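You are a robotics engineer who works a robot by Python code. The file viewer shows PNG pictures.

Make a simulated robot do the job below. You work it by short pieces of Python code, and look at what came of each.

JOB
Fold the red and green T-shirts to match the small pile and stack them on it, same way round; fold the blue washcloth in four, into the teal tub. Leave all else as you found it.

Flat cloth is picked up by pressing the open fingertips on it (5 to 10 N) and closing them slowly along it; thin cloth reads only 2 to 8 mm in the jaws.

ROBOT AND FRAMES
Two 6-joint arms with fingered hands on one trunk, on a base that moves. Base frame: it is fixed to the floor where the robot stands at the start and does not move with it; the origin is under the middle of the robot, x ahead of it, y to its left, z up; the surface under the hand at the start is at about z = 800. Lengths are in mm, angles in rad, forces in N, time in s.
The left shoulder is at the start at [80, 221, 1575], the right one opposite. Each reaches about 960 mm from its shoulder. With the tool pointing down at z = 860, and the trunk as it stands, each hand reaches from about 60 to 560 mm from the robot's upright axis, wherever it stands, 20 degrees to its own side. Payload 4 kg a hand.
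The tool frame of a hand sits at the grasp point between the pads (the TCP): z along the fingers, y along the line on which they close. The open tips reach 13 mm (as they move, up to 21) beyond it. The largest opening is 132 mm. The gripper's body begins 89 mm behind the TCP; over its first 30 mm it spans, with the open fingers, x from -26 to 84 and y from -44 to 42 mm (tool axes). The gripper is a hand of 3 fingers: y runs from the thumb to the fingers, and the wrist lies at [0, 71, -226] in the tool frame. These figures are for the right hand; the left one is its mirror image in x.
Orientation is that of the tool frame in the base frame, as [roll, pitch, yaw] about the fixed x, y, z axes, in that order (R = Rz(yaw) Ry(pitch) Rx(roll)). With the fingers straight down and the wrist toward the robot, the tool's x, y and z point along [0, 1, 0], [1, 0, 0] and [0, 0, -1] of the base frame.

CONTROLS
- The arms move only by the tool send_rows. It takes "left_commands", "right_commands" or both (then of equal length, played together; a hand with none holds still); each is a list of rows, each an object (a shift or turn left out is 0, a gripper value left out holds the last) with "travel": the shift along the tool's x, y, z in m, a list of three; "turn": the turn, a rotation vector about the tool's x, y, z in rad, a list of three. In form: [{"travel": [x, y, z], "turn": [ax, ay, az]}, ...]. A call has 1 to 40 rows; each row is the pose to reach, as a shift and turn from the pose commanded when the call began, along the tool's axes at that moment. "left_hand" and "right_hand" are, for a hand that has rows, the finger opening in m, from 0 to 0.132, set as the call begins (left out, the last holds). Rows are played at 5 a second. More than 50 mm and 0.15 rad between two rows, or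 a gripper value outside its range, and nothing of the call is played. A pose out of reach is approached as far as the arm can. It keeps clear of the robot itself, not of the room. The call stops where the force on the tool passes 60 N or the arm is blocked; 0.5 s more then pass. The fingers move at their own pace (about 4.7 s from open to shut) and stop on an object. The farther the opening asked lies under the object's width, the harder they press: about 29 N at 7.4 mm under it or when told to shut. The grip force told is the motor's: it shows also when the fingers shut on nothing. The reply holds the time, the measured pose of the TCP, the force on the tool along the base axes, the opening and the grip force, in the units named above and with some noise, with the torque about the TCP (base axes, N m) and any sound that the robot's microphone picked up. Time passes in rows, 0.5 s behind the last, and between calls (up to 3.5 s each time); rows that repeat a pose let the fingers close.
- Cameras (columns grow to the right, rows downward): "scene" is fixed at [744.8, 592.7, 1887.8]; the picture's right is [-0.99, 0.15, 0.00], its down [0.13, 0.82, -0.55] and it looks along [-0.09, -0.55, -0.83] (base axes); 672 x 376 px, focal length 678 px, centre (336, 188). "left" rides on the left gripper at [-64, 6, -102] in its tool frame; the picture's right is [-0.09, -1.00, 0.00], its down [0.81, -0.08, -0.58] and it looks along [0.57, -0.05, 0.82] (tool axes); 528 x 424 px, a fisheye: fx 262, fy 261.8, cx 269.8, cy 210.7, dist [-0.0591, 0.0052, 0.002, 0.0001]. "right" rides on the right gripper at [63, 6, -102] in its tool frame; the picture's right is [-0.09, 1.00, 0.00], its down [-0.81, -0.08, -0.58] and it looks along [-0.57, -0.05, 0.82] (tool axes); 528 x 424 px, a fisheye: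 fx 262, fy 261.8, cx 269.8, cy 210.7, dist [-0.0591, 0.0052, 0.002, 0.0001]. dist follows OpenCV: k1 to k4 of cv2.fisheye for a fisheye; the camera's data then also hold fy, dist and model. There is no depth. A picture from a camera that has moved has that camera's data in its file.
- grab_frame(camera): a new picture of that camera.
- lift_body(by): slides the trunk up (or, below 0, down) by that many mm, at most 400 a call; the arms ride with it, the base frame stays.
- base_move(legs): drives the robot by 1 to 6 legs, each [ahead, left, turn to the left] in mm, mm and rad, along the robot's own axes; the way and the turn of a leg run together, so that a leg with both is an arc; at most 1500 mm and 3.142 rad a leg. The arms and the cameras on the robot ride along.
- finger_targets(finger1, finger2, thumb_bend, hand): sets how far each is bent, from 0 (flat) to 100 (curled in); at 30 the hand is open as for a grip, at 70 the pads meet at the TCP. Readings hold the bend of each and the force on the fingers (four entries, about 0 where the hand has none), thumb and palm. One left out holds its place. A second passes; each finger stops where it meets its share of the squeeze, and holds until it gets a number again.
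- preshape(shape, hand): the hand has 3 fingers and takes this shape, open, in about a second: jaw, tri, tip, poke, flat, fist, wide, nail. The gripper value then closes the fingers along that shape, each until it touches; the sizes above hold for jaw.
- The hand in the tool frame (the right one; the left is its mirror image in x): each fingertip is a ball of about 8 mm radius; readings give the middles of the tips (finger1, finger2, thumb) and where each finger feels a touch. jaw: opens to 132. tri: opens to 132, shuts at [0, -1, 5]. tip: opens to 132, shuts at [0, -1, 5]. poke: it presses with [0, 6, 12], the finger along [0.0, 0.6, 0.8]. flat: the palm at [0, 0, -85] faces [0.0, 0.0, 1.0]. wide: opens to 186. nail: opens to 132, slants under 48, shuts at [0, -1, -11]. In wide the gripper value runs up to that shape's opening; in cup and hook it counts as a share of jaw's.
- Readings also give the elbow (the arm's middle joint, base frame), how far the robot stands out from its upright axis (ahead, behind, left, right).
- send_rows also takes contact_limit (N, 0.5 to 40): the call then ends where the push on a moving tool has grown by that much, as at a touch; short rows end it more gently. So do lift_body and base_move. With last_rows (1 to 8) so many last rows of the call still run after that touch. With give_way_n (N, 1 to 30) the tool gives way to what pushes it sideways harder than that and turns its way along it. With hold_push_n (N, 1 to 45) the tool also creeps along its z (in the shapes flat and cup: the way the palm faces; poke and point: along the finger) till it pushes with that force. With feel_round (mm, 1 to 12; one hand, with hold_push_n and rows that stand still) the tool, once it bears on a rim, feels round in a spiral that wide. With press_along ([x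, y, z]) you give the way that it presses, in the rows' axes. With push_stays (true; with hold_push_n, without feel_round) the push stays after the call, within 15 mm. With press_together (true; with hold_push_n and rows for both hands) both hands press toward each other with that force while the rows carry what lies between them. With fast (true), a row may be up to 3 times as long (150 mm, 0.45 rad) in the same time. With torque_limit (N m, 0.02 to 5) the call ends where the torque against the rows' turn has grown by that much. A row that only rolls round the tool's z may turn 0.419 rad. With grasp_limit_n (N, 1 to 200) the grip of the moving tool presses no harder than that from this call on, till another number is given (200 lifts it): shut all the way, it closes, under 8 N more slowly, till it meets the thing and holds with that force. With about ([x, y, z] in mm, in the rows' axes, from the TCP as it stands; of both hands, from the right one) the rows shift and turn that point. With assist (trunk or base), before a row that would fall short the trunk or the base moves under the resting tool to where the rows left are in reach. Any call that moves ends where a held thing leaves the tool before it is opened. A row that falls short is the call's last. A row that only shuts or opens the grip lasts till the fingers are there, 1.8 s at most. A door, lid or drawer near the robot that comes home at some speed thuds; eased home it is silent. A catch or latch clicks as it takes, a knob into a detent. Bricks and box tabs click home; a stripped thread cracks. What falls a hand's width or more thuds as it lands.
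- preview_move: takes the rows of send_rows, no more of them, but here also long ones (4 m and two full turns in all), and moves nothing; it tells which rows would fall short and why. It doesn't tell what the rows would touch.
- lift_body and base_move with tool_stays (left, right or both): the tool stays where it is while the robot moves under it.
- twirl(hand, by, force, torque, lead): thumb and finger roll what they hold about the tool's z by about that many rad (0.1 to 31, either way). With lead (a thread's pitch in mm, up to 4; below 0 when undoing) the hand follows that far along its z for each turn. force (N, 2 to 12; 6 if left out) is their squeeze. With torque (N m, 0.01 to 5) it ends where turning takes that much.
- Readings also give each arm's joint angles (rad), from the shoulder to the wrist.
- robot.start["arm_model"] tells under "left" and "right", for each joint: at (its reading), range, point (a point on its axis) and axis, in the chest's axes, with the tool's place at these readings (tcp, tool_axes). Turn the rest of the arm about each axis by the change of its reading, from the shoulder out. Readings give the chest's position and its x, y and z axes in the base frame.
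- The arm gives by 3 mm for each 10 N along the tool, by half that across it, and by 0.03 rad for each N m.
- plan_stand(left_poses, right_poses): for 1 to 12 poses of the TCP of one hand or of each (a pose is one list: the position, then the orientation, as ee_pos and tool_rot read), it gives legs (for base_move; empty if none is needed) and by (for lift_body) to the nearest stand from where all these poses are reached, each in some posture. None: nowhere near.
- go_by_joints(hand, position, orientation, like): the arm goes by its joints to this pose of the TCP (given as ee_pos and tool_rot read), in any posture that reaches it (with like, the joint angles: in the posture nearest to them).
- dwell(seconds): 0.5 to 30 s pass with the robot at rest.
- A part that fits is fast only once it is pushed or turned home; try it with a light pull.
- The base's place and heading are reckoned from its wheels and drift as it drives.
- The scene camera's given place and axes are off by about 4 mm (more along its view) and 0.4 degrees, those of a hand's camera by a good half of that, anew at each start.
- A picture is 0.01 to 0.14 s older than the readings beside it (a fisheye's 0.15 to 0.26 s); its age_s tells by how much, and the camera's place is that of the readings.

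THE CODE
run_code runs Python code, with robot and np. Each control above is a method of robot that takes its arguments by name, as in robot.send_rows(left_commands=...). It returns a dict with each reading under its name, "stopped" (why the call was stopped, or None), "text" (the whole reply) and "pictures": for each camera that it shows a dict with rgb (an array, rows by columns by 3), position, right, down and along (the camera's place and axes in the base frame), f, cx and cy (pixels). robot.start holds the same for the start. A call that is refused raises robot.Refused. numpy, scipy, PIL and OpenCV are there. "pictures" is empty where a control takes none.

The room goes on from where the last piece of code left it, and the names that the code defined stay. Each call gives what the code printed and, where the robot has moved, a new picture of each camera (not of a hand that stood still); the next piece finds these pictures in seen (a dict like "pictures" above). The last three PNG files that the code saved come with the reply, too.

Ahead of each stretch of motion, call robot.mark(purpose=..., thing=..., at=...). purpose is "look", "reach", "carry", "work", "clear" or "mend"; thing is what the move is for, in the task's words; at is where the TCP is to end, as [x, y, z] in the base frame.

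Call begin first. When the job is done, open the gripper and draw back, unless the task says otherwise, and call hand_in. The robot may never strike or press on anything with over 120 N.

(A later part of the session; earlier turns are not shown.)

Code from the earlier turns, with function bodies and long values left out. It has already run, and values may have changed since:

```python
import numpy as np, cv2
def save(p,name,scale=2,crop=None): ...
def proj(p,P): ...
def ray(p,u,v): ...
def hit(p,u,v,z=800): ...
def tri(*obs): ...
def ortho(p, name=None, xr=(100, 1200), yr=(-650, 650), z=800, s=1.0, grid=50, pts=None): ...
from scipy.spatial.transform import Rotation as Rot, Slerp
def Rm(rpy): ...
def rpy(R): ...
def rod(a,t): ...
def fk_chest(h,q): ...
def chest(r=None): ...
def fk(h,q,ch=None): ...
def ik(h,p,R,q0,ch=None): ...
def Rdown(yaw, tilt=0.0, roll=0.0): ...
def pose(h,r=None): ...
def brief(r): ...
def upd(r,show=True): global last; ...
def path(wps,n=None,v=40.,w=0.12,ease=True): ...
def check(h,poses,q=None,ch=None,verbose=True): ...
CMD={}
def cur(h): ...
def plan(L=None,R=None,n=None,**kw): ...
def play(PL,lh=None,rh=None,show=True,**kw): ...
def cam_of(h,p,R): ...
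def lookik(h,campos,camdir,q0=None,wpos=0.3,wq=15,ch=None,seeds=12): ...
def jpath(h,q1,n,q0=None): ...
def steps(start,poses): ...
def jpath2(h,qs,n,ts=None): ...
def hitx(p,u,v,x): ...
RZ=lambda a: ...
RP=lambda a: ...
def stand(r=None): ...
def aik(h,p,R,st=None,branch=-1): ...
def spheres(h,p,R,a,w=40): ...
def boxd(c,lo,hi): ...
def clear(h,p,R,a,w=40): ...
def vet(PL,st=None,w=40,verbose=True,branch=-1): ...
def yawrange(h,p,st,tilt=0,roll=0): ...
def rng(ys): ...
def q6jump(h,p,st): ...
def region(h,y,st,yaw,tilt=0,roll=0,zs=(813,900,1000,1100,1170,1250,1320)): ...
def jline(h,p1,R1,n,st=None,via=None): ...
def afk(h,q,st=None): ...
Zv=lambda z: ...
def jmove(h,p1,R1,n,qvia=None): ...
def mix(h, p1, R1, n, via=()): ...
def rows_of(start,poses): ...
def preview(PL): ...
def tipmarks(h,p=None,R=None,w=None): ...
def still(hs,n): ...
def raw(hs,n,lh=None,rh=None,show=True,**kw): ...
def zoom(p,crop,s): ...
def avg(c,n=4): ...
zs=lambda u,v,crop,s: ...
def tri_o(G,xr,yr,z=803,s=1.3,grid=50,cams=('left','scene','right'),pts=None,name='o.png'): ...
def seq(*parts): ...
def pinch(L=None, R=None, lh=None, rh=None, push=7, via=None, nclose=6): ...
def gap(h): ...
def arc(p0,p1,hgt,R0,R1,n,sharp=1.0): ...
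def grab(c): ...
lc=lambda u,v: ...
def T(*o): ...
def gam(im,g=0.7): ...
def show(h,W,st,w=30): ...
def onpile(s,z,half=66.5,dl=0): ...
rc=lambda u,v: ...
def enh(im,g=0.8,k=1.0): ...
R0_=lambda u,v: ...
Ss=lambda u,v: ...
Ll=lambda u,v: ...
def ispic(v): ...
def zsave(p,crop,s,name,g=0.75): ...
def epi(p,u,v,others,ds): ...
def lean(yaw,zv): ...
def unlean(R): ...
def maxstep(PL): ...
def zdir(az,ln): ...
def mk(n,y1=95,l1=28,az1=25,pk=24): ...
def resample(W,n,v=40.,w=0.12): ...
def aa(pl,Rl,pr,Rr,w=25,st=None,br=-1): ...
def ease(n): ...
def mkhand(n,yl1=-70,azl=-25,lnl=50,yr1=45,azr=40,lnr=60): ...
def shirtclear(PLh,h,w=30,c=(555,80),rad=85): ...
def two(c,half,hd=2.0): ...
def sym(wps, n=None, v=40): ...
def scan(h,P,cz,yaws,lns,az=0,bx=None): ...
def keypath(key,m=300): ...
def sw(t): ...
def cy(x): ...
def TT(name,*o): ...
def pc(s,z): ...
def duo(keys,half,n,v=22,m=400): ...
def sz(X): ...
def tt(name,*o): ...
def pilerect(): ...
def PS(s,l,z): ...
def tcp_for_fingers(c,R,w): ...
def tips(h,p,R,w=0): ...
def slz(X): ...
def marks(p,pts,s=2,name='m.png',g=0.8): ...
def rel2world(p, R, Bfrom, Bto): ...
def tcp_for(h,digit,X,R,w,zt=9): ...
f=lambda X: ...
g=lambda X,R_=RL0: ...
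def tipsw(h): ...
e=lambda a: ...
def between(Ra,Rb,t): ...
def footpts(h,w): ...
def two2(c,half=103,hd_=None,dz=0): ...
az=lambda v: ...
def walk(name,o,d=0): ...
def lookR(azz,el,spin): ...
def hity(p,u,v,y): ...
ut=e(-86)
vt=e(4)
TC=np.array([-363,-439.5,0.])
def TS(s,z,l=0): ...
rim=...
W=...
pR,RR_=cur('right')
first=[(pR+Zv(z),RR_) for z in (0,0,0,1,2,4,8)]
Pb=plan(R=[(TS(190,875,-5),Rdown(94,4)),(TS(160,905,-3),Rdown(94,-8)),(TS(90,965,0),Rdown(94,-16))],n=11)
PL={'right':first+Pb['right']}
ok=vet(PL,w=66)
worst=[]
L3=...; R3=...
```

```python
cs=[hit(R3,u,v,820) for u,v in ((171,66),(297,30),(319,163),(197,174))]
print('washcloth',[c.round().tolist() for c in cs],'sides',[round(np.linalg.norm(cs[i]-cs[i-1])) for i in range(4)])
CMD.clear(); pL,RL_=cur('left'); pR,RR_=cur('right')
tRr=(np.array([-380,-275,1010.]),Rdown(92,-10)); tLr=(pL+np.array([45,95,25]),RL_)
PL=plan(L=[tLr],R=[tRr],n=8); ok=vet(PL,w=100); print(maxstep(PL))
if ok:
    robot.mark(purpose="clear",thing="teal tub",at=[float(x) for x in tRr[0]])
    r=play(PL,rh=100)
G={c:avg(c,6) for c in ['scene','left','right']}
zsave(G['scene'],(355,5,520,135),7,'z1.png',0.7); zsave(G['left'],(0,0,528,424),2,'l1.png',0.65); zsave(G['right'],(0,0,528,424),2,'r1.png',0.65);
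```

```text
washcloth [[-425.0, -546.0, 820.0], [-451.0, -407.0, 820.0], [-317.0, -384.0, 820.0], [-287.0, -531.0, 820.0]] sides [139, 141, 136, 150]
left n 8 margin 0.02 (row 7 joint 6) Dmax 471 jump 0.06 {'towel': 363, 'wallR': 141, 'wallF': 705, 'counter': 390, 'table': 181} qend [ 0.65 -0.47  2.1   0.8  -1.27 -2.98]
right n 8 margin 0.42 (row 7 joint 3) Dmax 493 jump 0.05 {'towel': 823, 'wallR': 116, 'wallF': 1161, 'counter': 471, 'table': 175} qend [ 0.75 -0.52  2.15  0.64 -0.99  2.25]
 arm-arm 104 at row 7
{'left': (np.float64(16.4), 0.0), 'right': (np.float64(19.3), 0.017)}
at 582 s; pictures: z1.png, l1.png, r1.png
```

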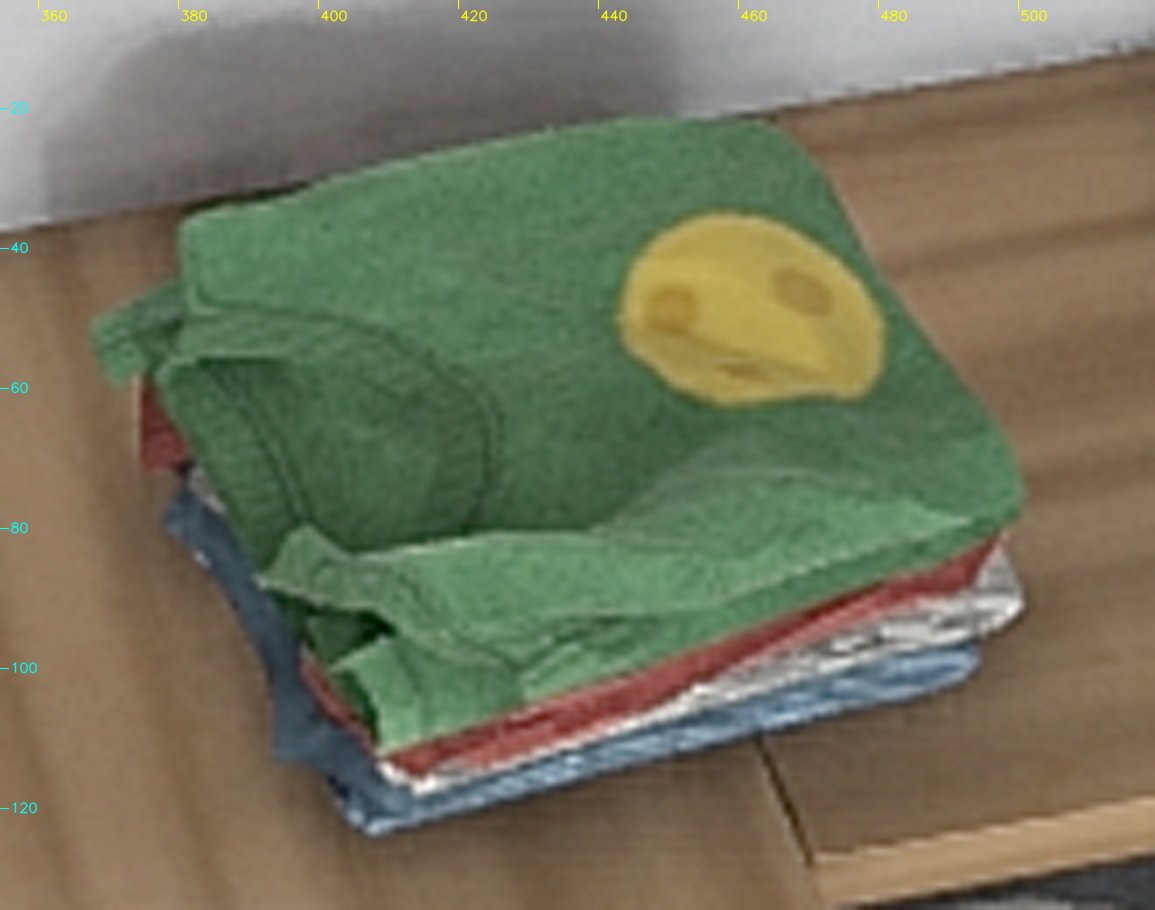

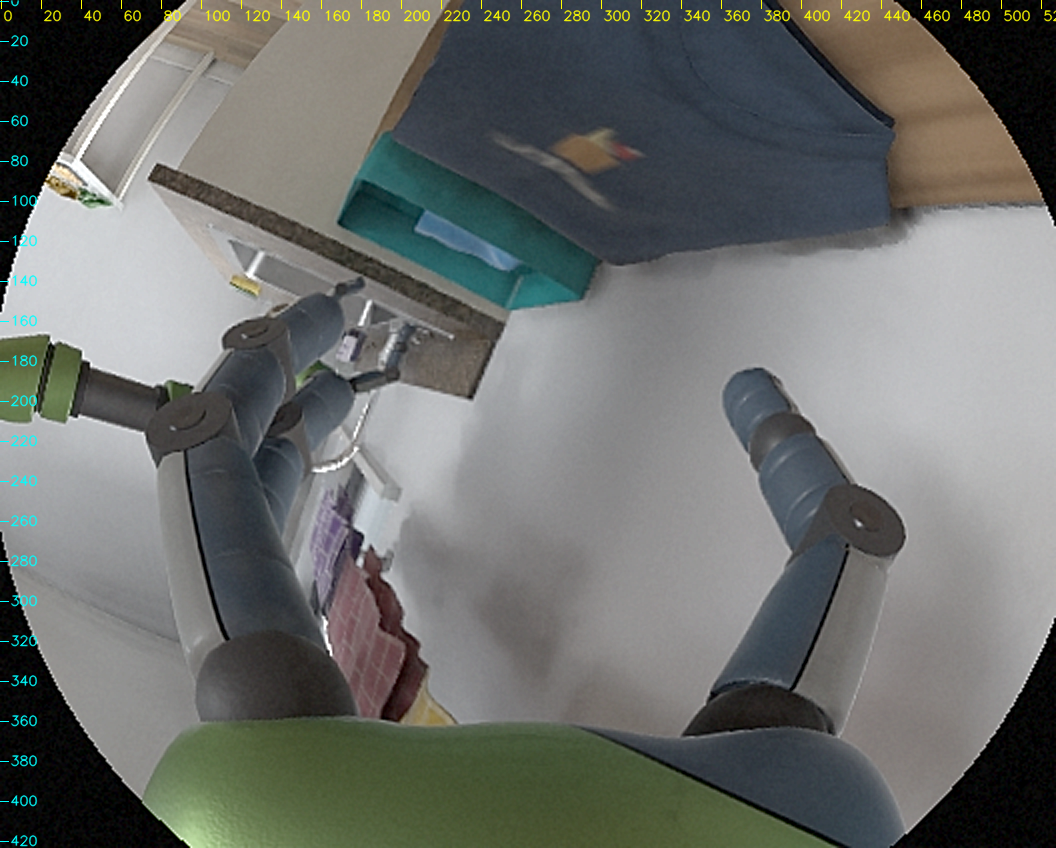

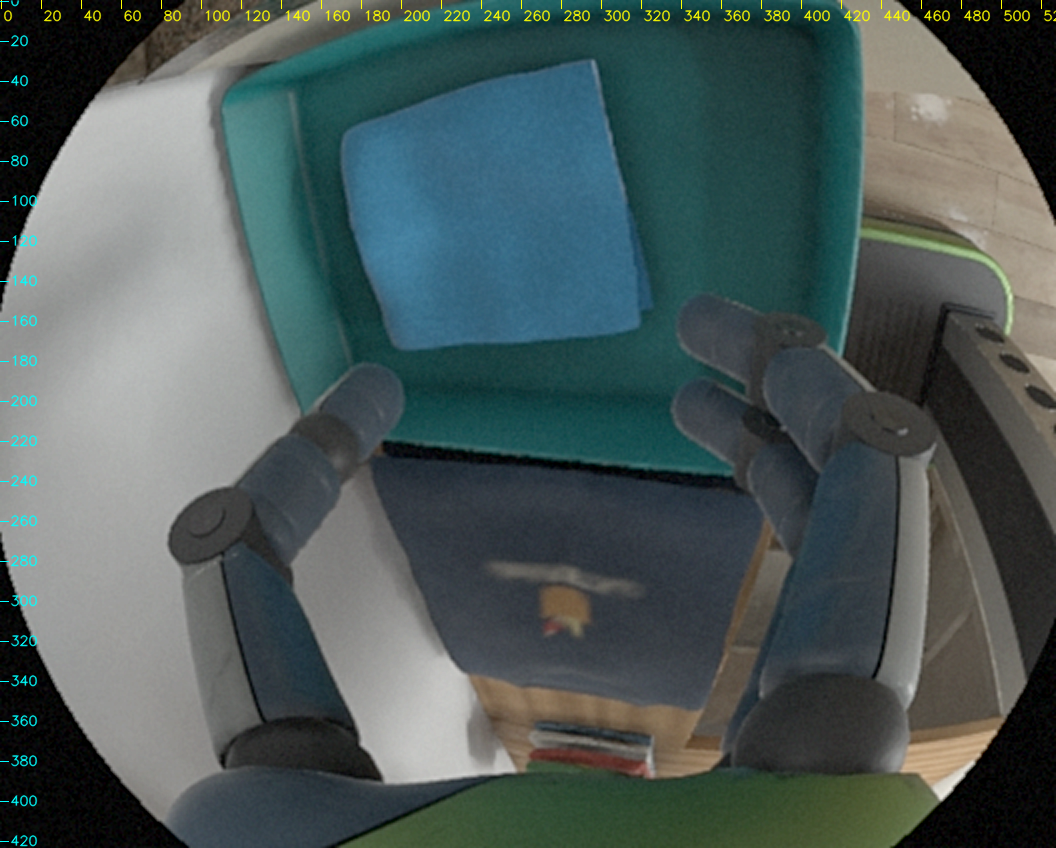

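```python
best=None
for azz in (-120,-135,-150):
  for el in (-25,-12):
    for spin in (-25,-45):
      for W_ in ((250,-110,1200),(280,-130,1200),(230,-120,1200)):
        R_=lookR(azz,el,spin); p=np.array(W_,float)-R_@np.array([0,70.8,-225.6]); k=aik('left',p,R_); rot=Rot.from_matrix(R_@RL_.T).magnitude()
        cam=dict(G['left']); cam.update(position=p+R_@np.array([-64,6,-102]),right=R_@np.array([-0.09,-1,0]),down=R_@np.array([0.81,-0.08,-0.58]),along=R_@np.array([0.57,-0.05,0.82]))
        uv=np.ravel(proj(cam,np.array([70,-440,1260.])))[:2]
        if k['mg']>0.15 and p[1]>-290 and 190<uv[0]<340 and uv[1]<310:
            if best is None or rot<best[0]: best=(rot,p,R_,k['mg'],uv,(azz,el,spin,W_))
print(best and (round(best[0],2),best[1].round(),best[3],best[4],best[5]))
n=9
PL={'left':mix('left',best[1],best[2],n),'right':plan(R=[tRr],n=n)['right']}; ok=vet(PL,w=100); print(maxstep(PL))
gapT=min(min(boxd(c_,(-700,-480,1200),(200,-425,1330))-rr for c_,rr in spheres(h,p,R,aik(h,p,R),100)) for h in PL for p,R in PL[h]); print(gapT)
if ok and gapT>40 and max(v[1] for v in maxstep(PL).values())<0.149:
    robot.mark(purpose="clear",thing="teal tub",at=[float(x) for x in tRr[0]])
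    r=play(PL,rh=100)
    G={c:avg(c,6) for c in ['scene','left','right']}
    zsave(G['left'],(0,0,528,424),2,'l1.png',0.65); zsave(G['right'],(0,0,528,424),2,'r1.png',0.65);
```

```text
(0.49, array([  96., -273., 1124.]), np.float64(0.3375189759426207), array([299.92662095, 304.28709186]), (-150, -12, -25, (250, -110, 1200)))
left n 9 margin 0.32 (row 0 joint 6) Dmax 471 jump 0.06 {'towel': 410, 'wallR': 140, 'wallF': 754, 'counter': 371, 'table': 182} qend [ 0.45 -0.63  2.14  1.06 -0.93 -2.66]
right n 9 margin 0.42 (row 8 joint 3) Dmax 494 jump 0.05 {'towel': 823, 'wallR': 115, 'wallF': 1161, 'counter': 471, 'table': 174} qend [ 0.75 -0.52  2.15  0.64 -0.99  2.25]
 arm-arm 111 at row 8
{'left': (np.float64(15.2), 0.065), 'right': (np.float64(16.8), 0.015)}
88.68031677925018
t=584.1 stopped=None
 l p=[113.4, -312.0, 1073.7] rpy=[2.459, -0.976, -1.982] F=[2.7, 0.2, -2.7] w=99.2 g=0.2 q=[0.36, -0.45, 0.0, 2.04, 0.82, -0.99, -2.67]
 r p=[-374.0, -326.1, 990.8] rpy=[-2.923, 0.003, -3.092] F=[-0.7, -1.9, 1.0] w=99.8 g=0.0 q=[0.64, -0.44, 0.0, 2.03, 0.63, -0.88, 2.31]
 base [-48.1, 75.2, -1.49] chest [-51.5, 74.2, 1583.5]
 left hand out of reach, approached as far as the arm can: row 5 (row 5: the arm would meet the robot's body; short by 16.0 mm and 0.07 rad) | left joints allow a turn about the tool's z of: [0.0, -1.571] | right joints allow a turn about the tool's z of: [0.175, -1.745] | stops so far: 1
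at 584 s; pictures: scene, right, left, l1.png, r1.png
```

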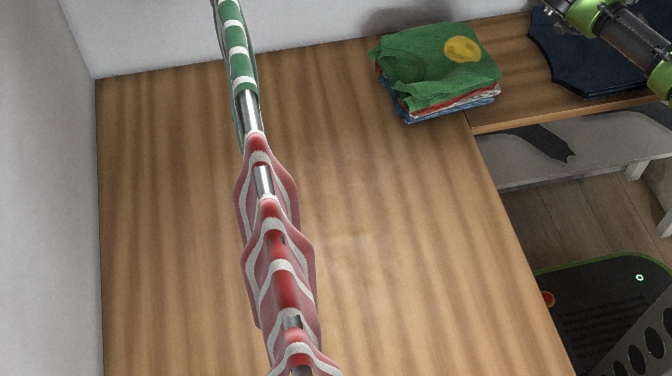

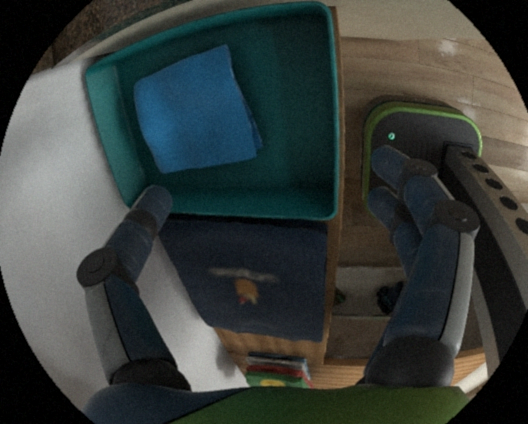

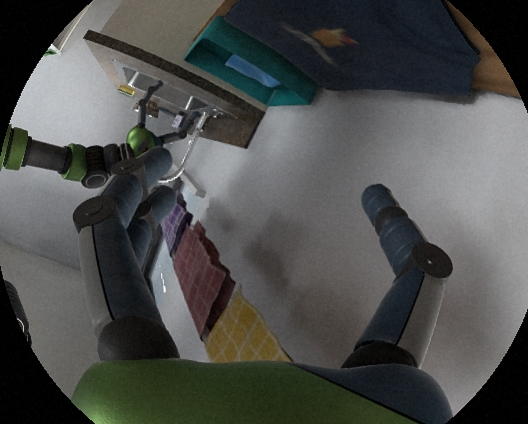

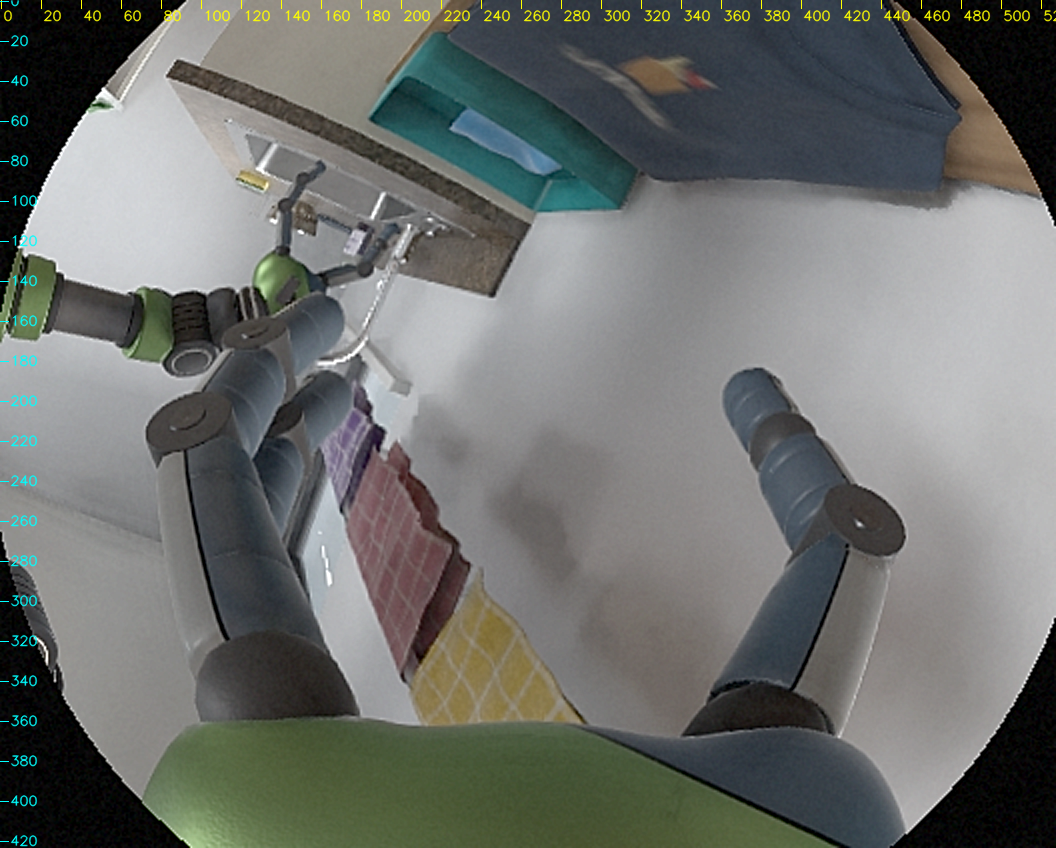

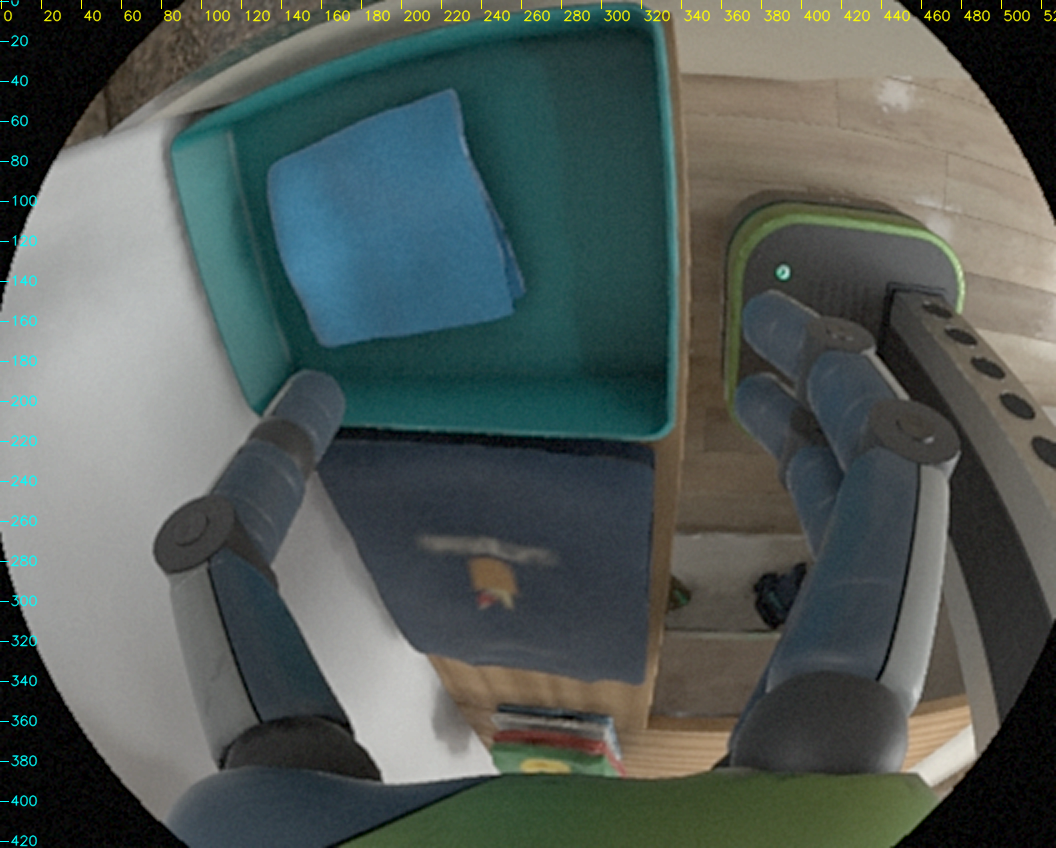

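Request:
hand_in()

```text
Handed in.
```

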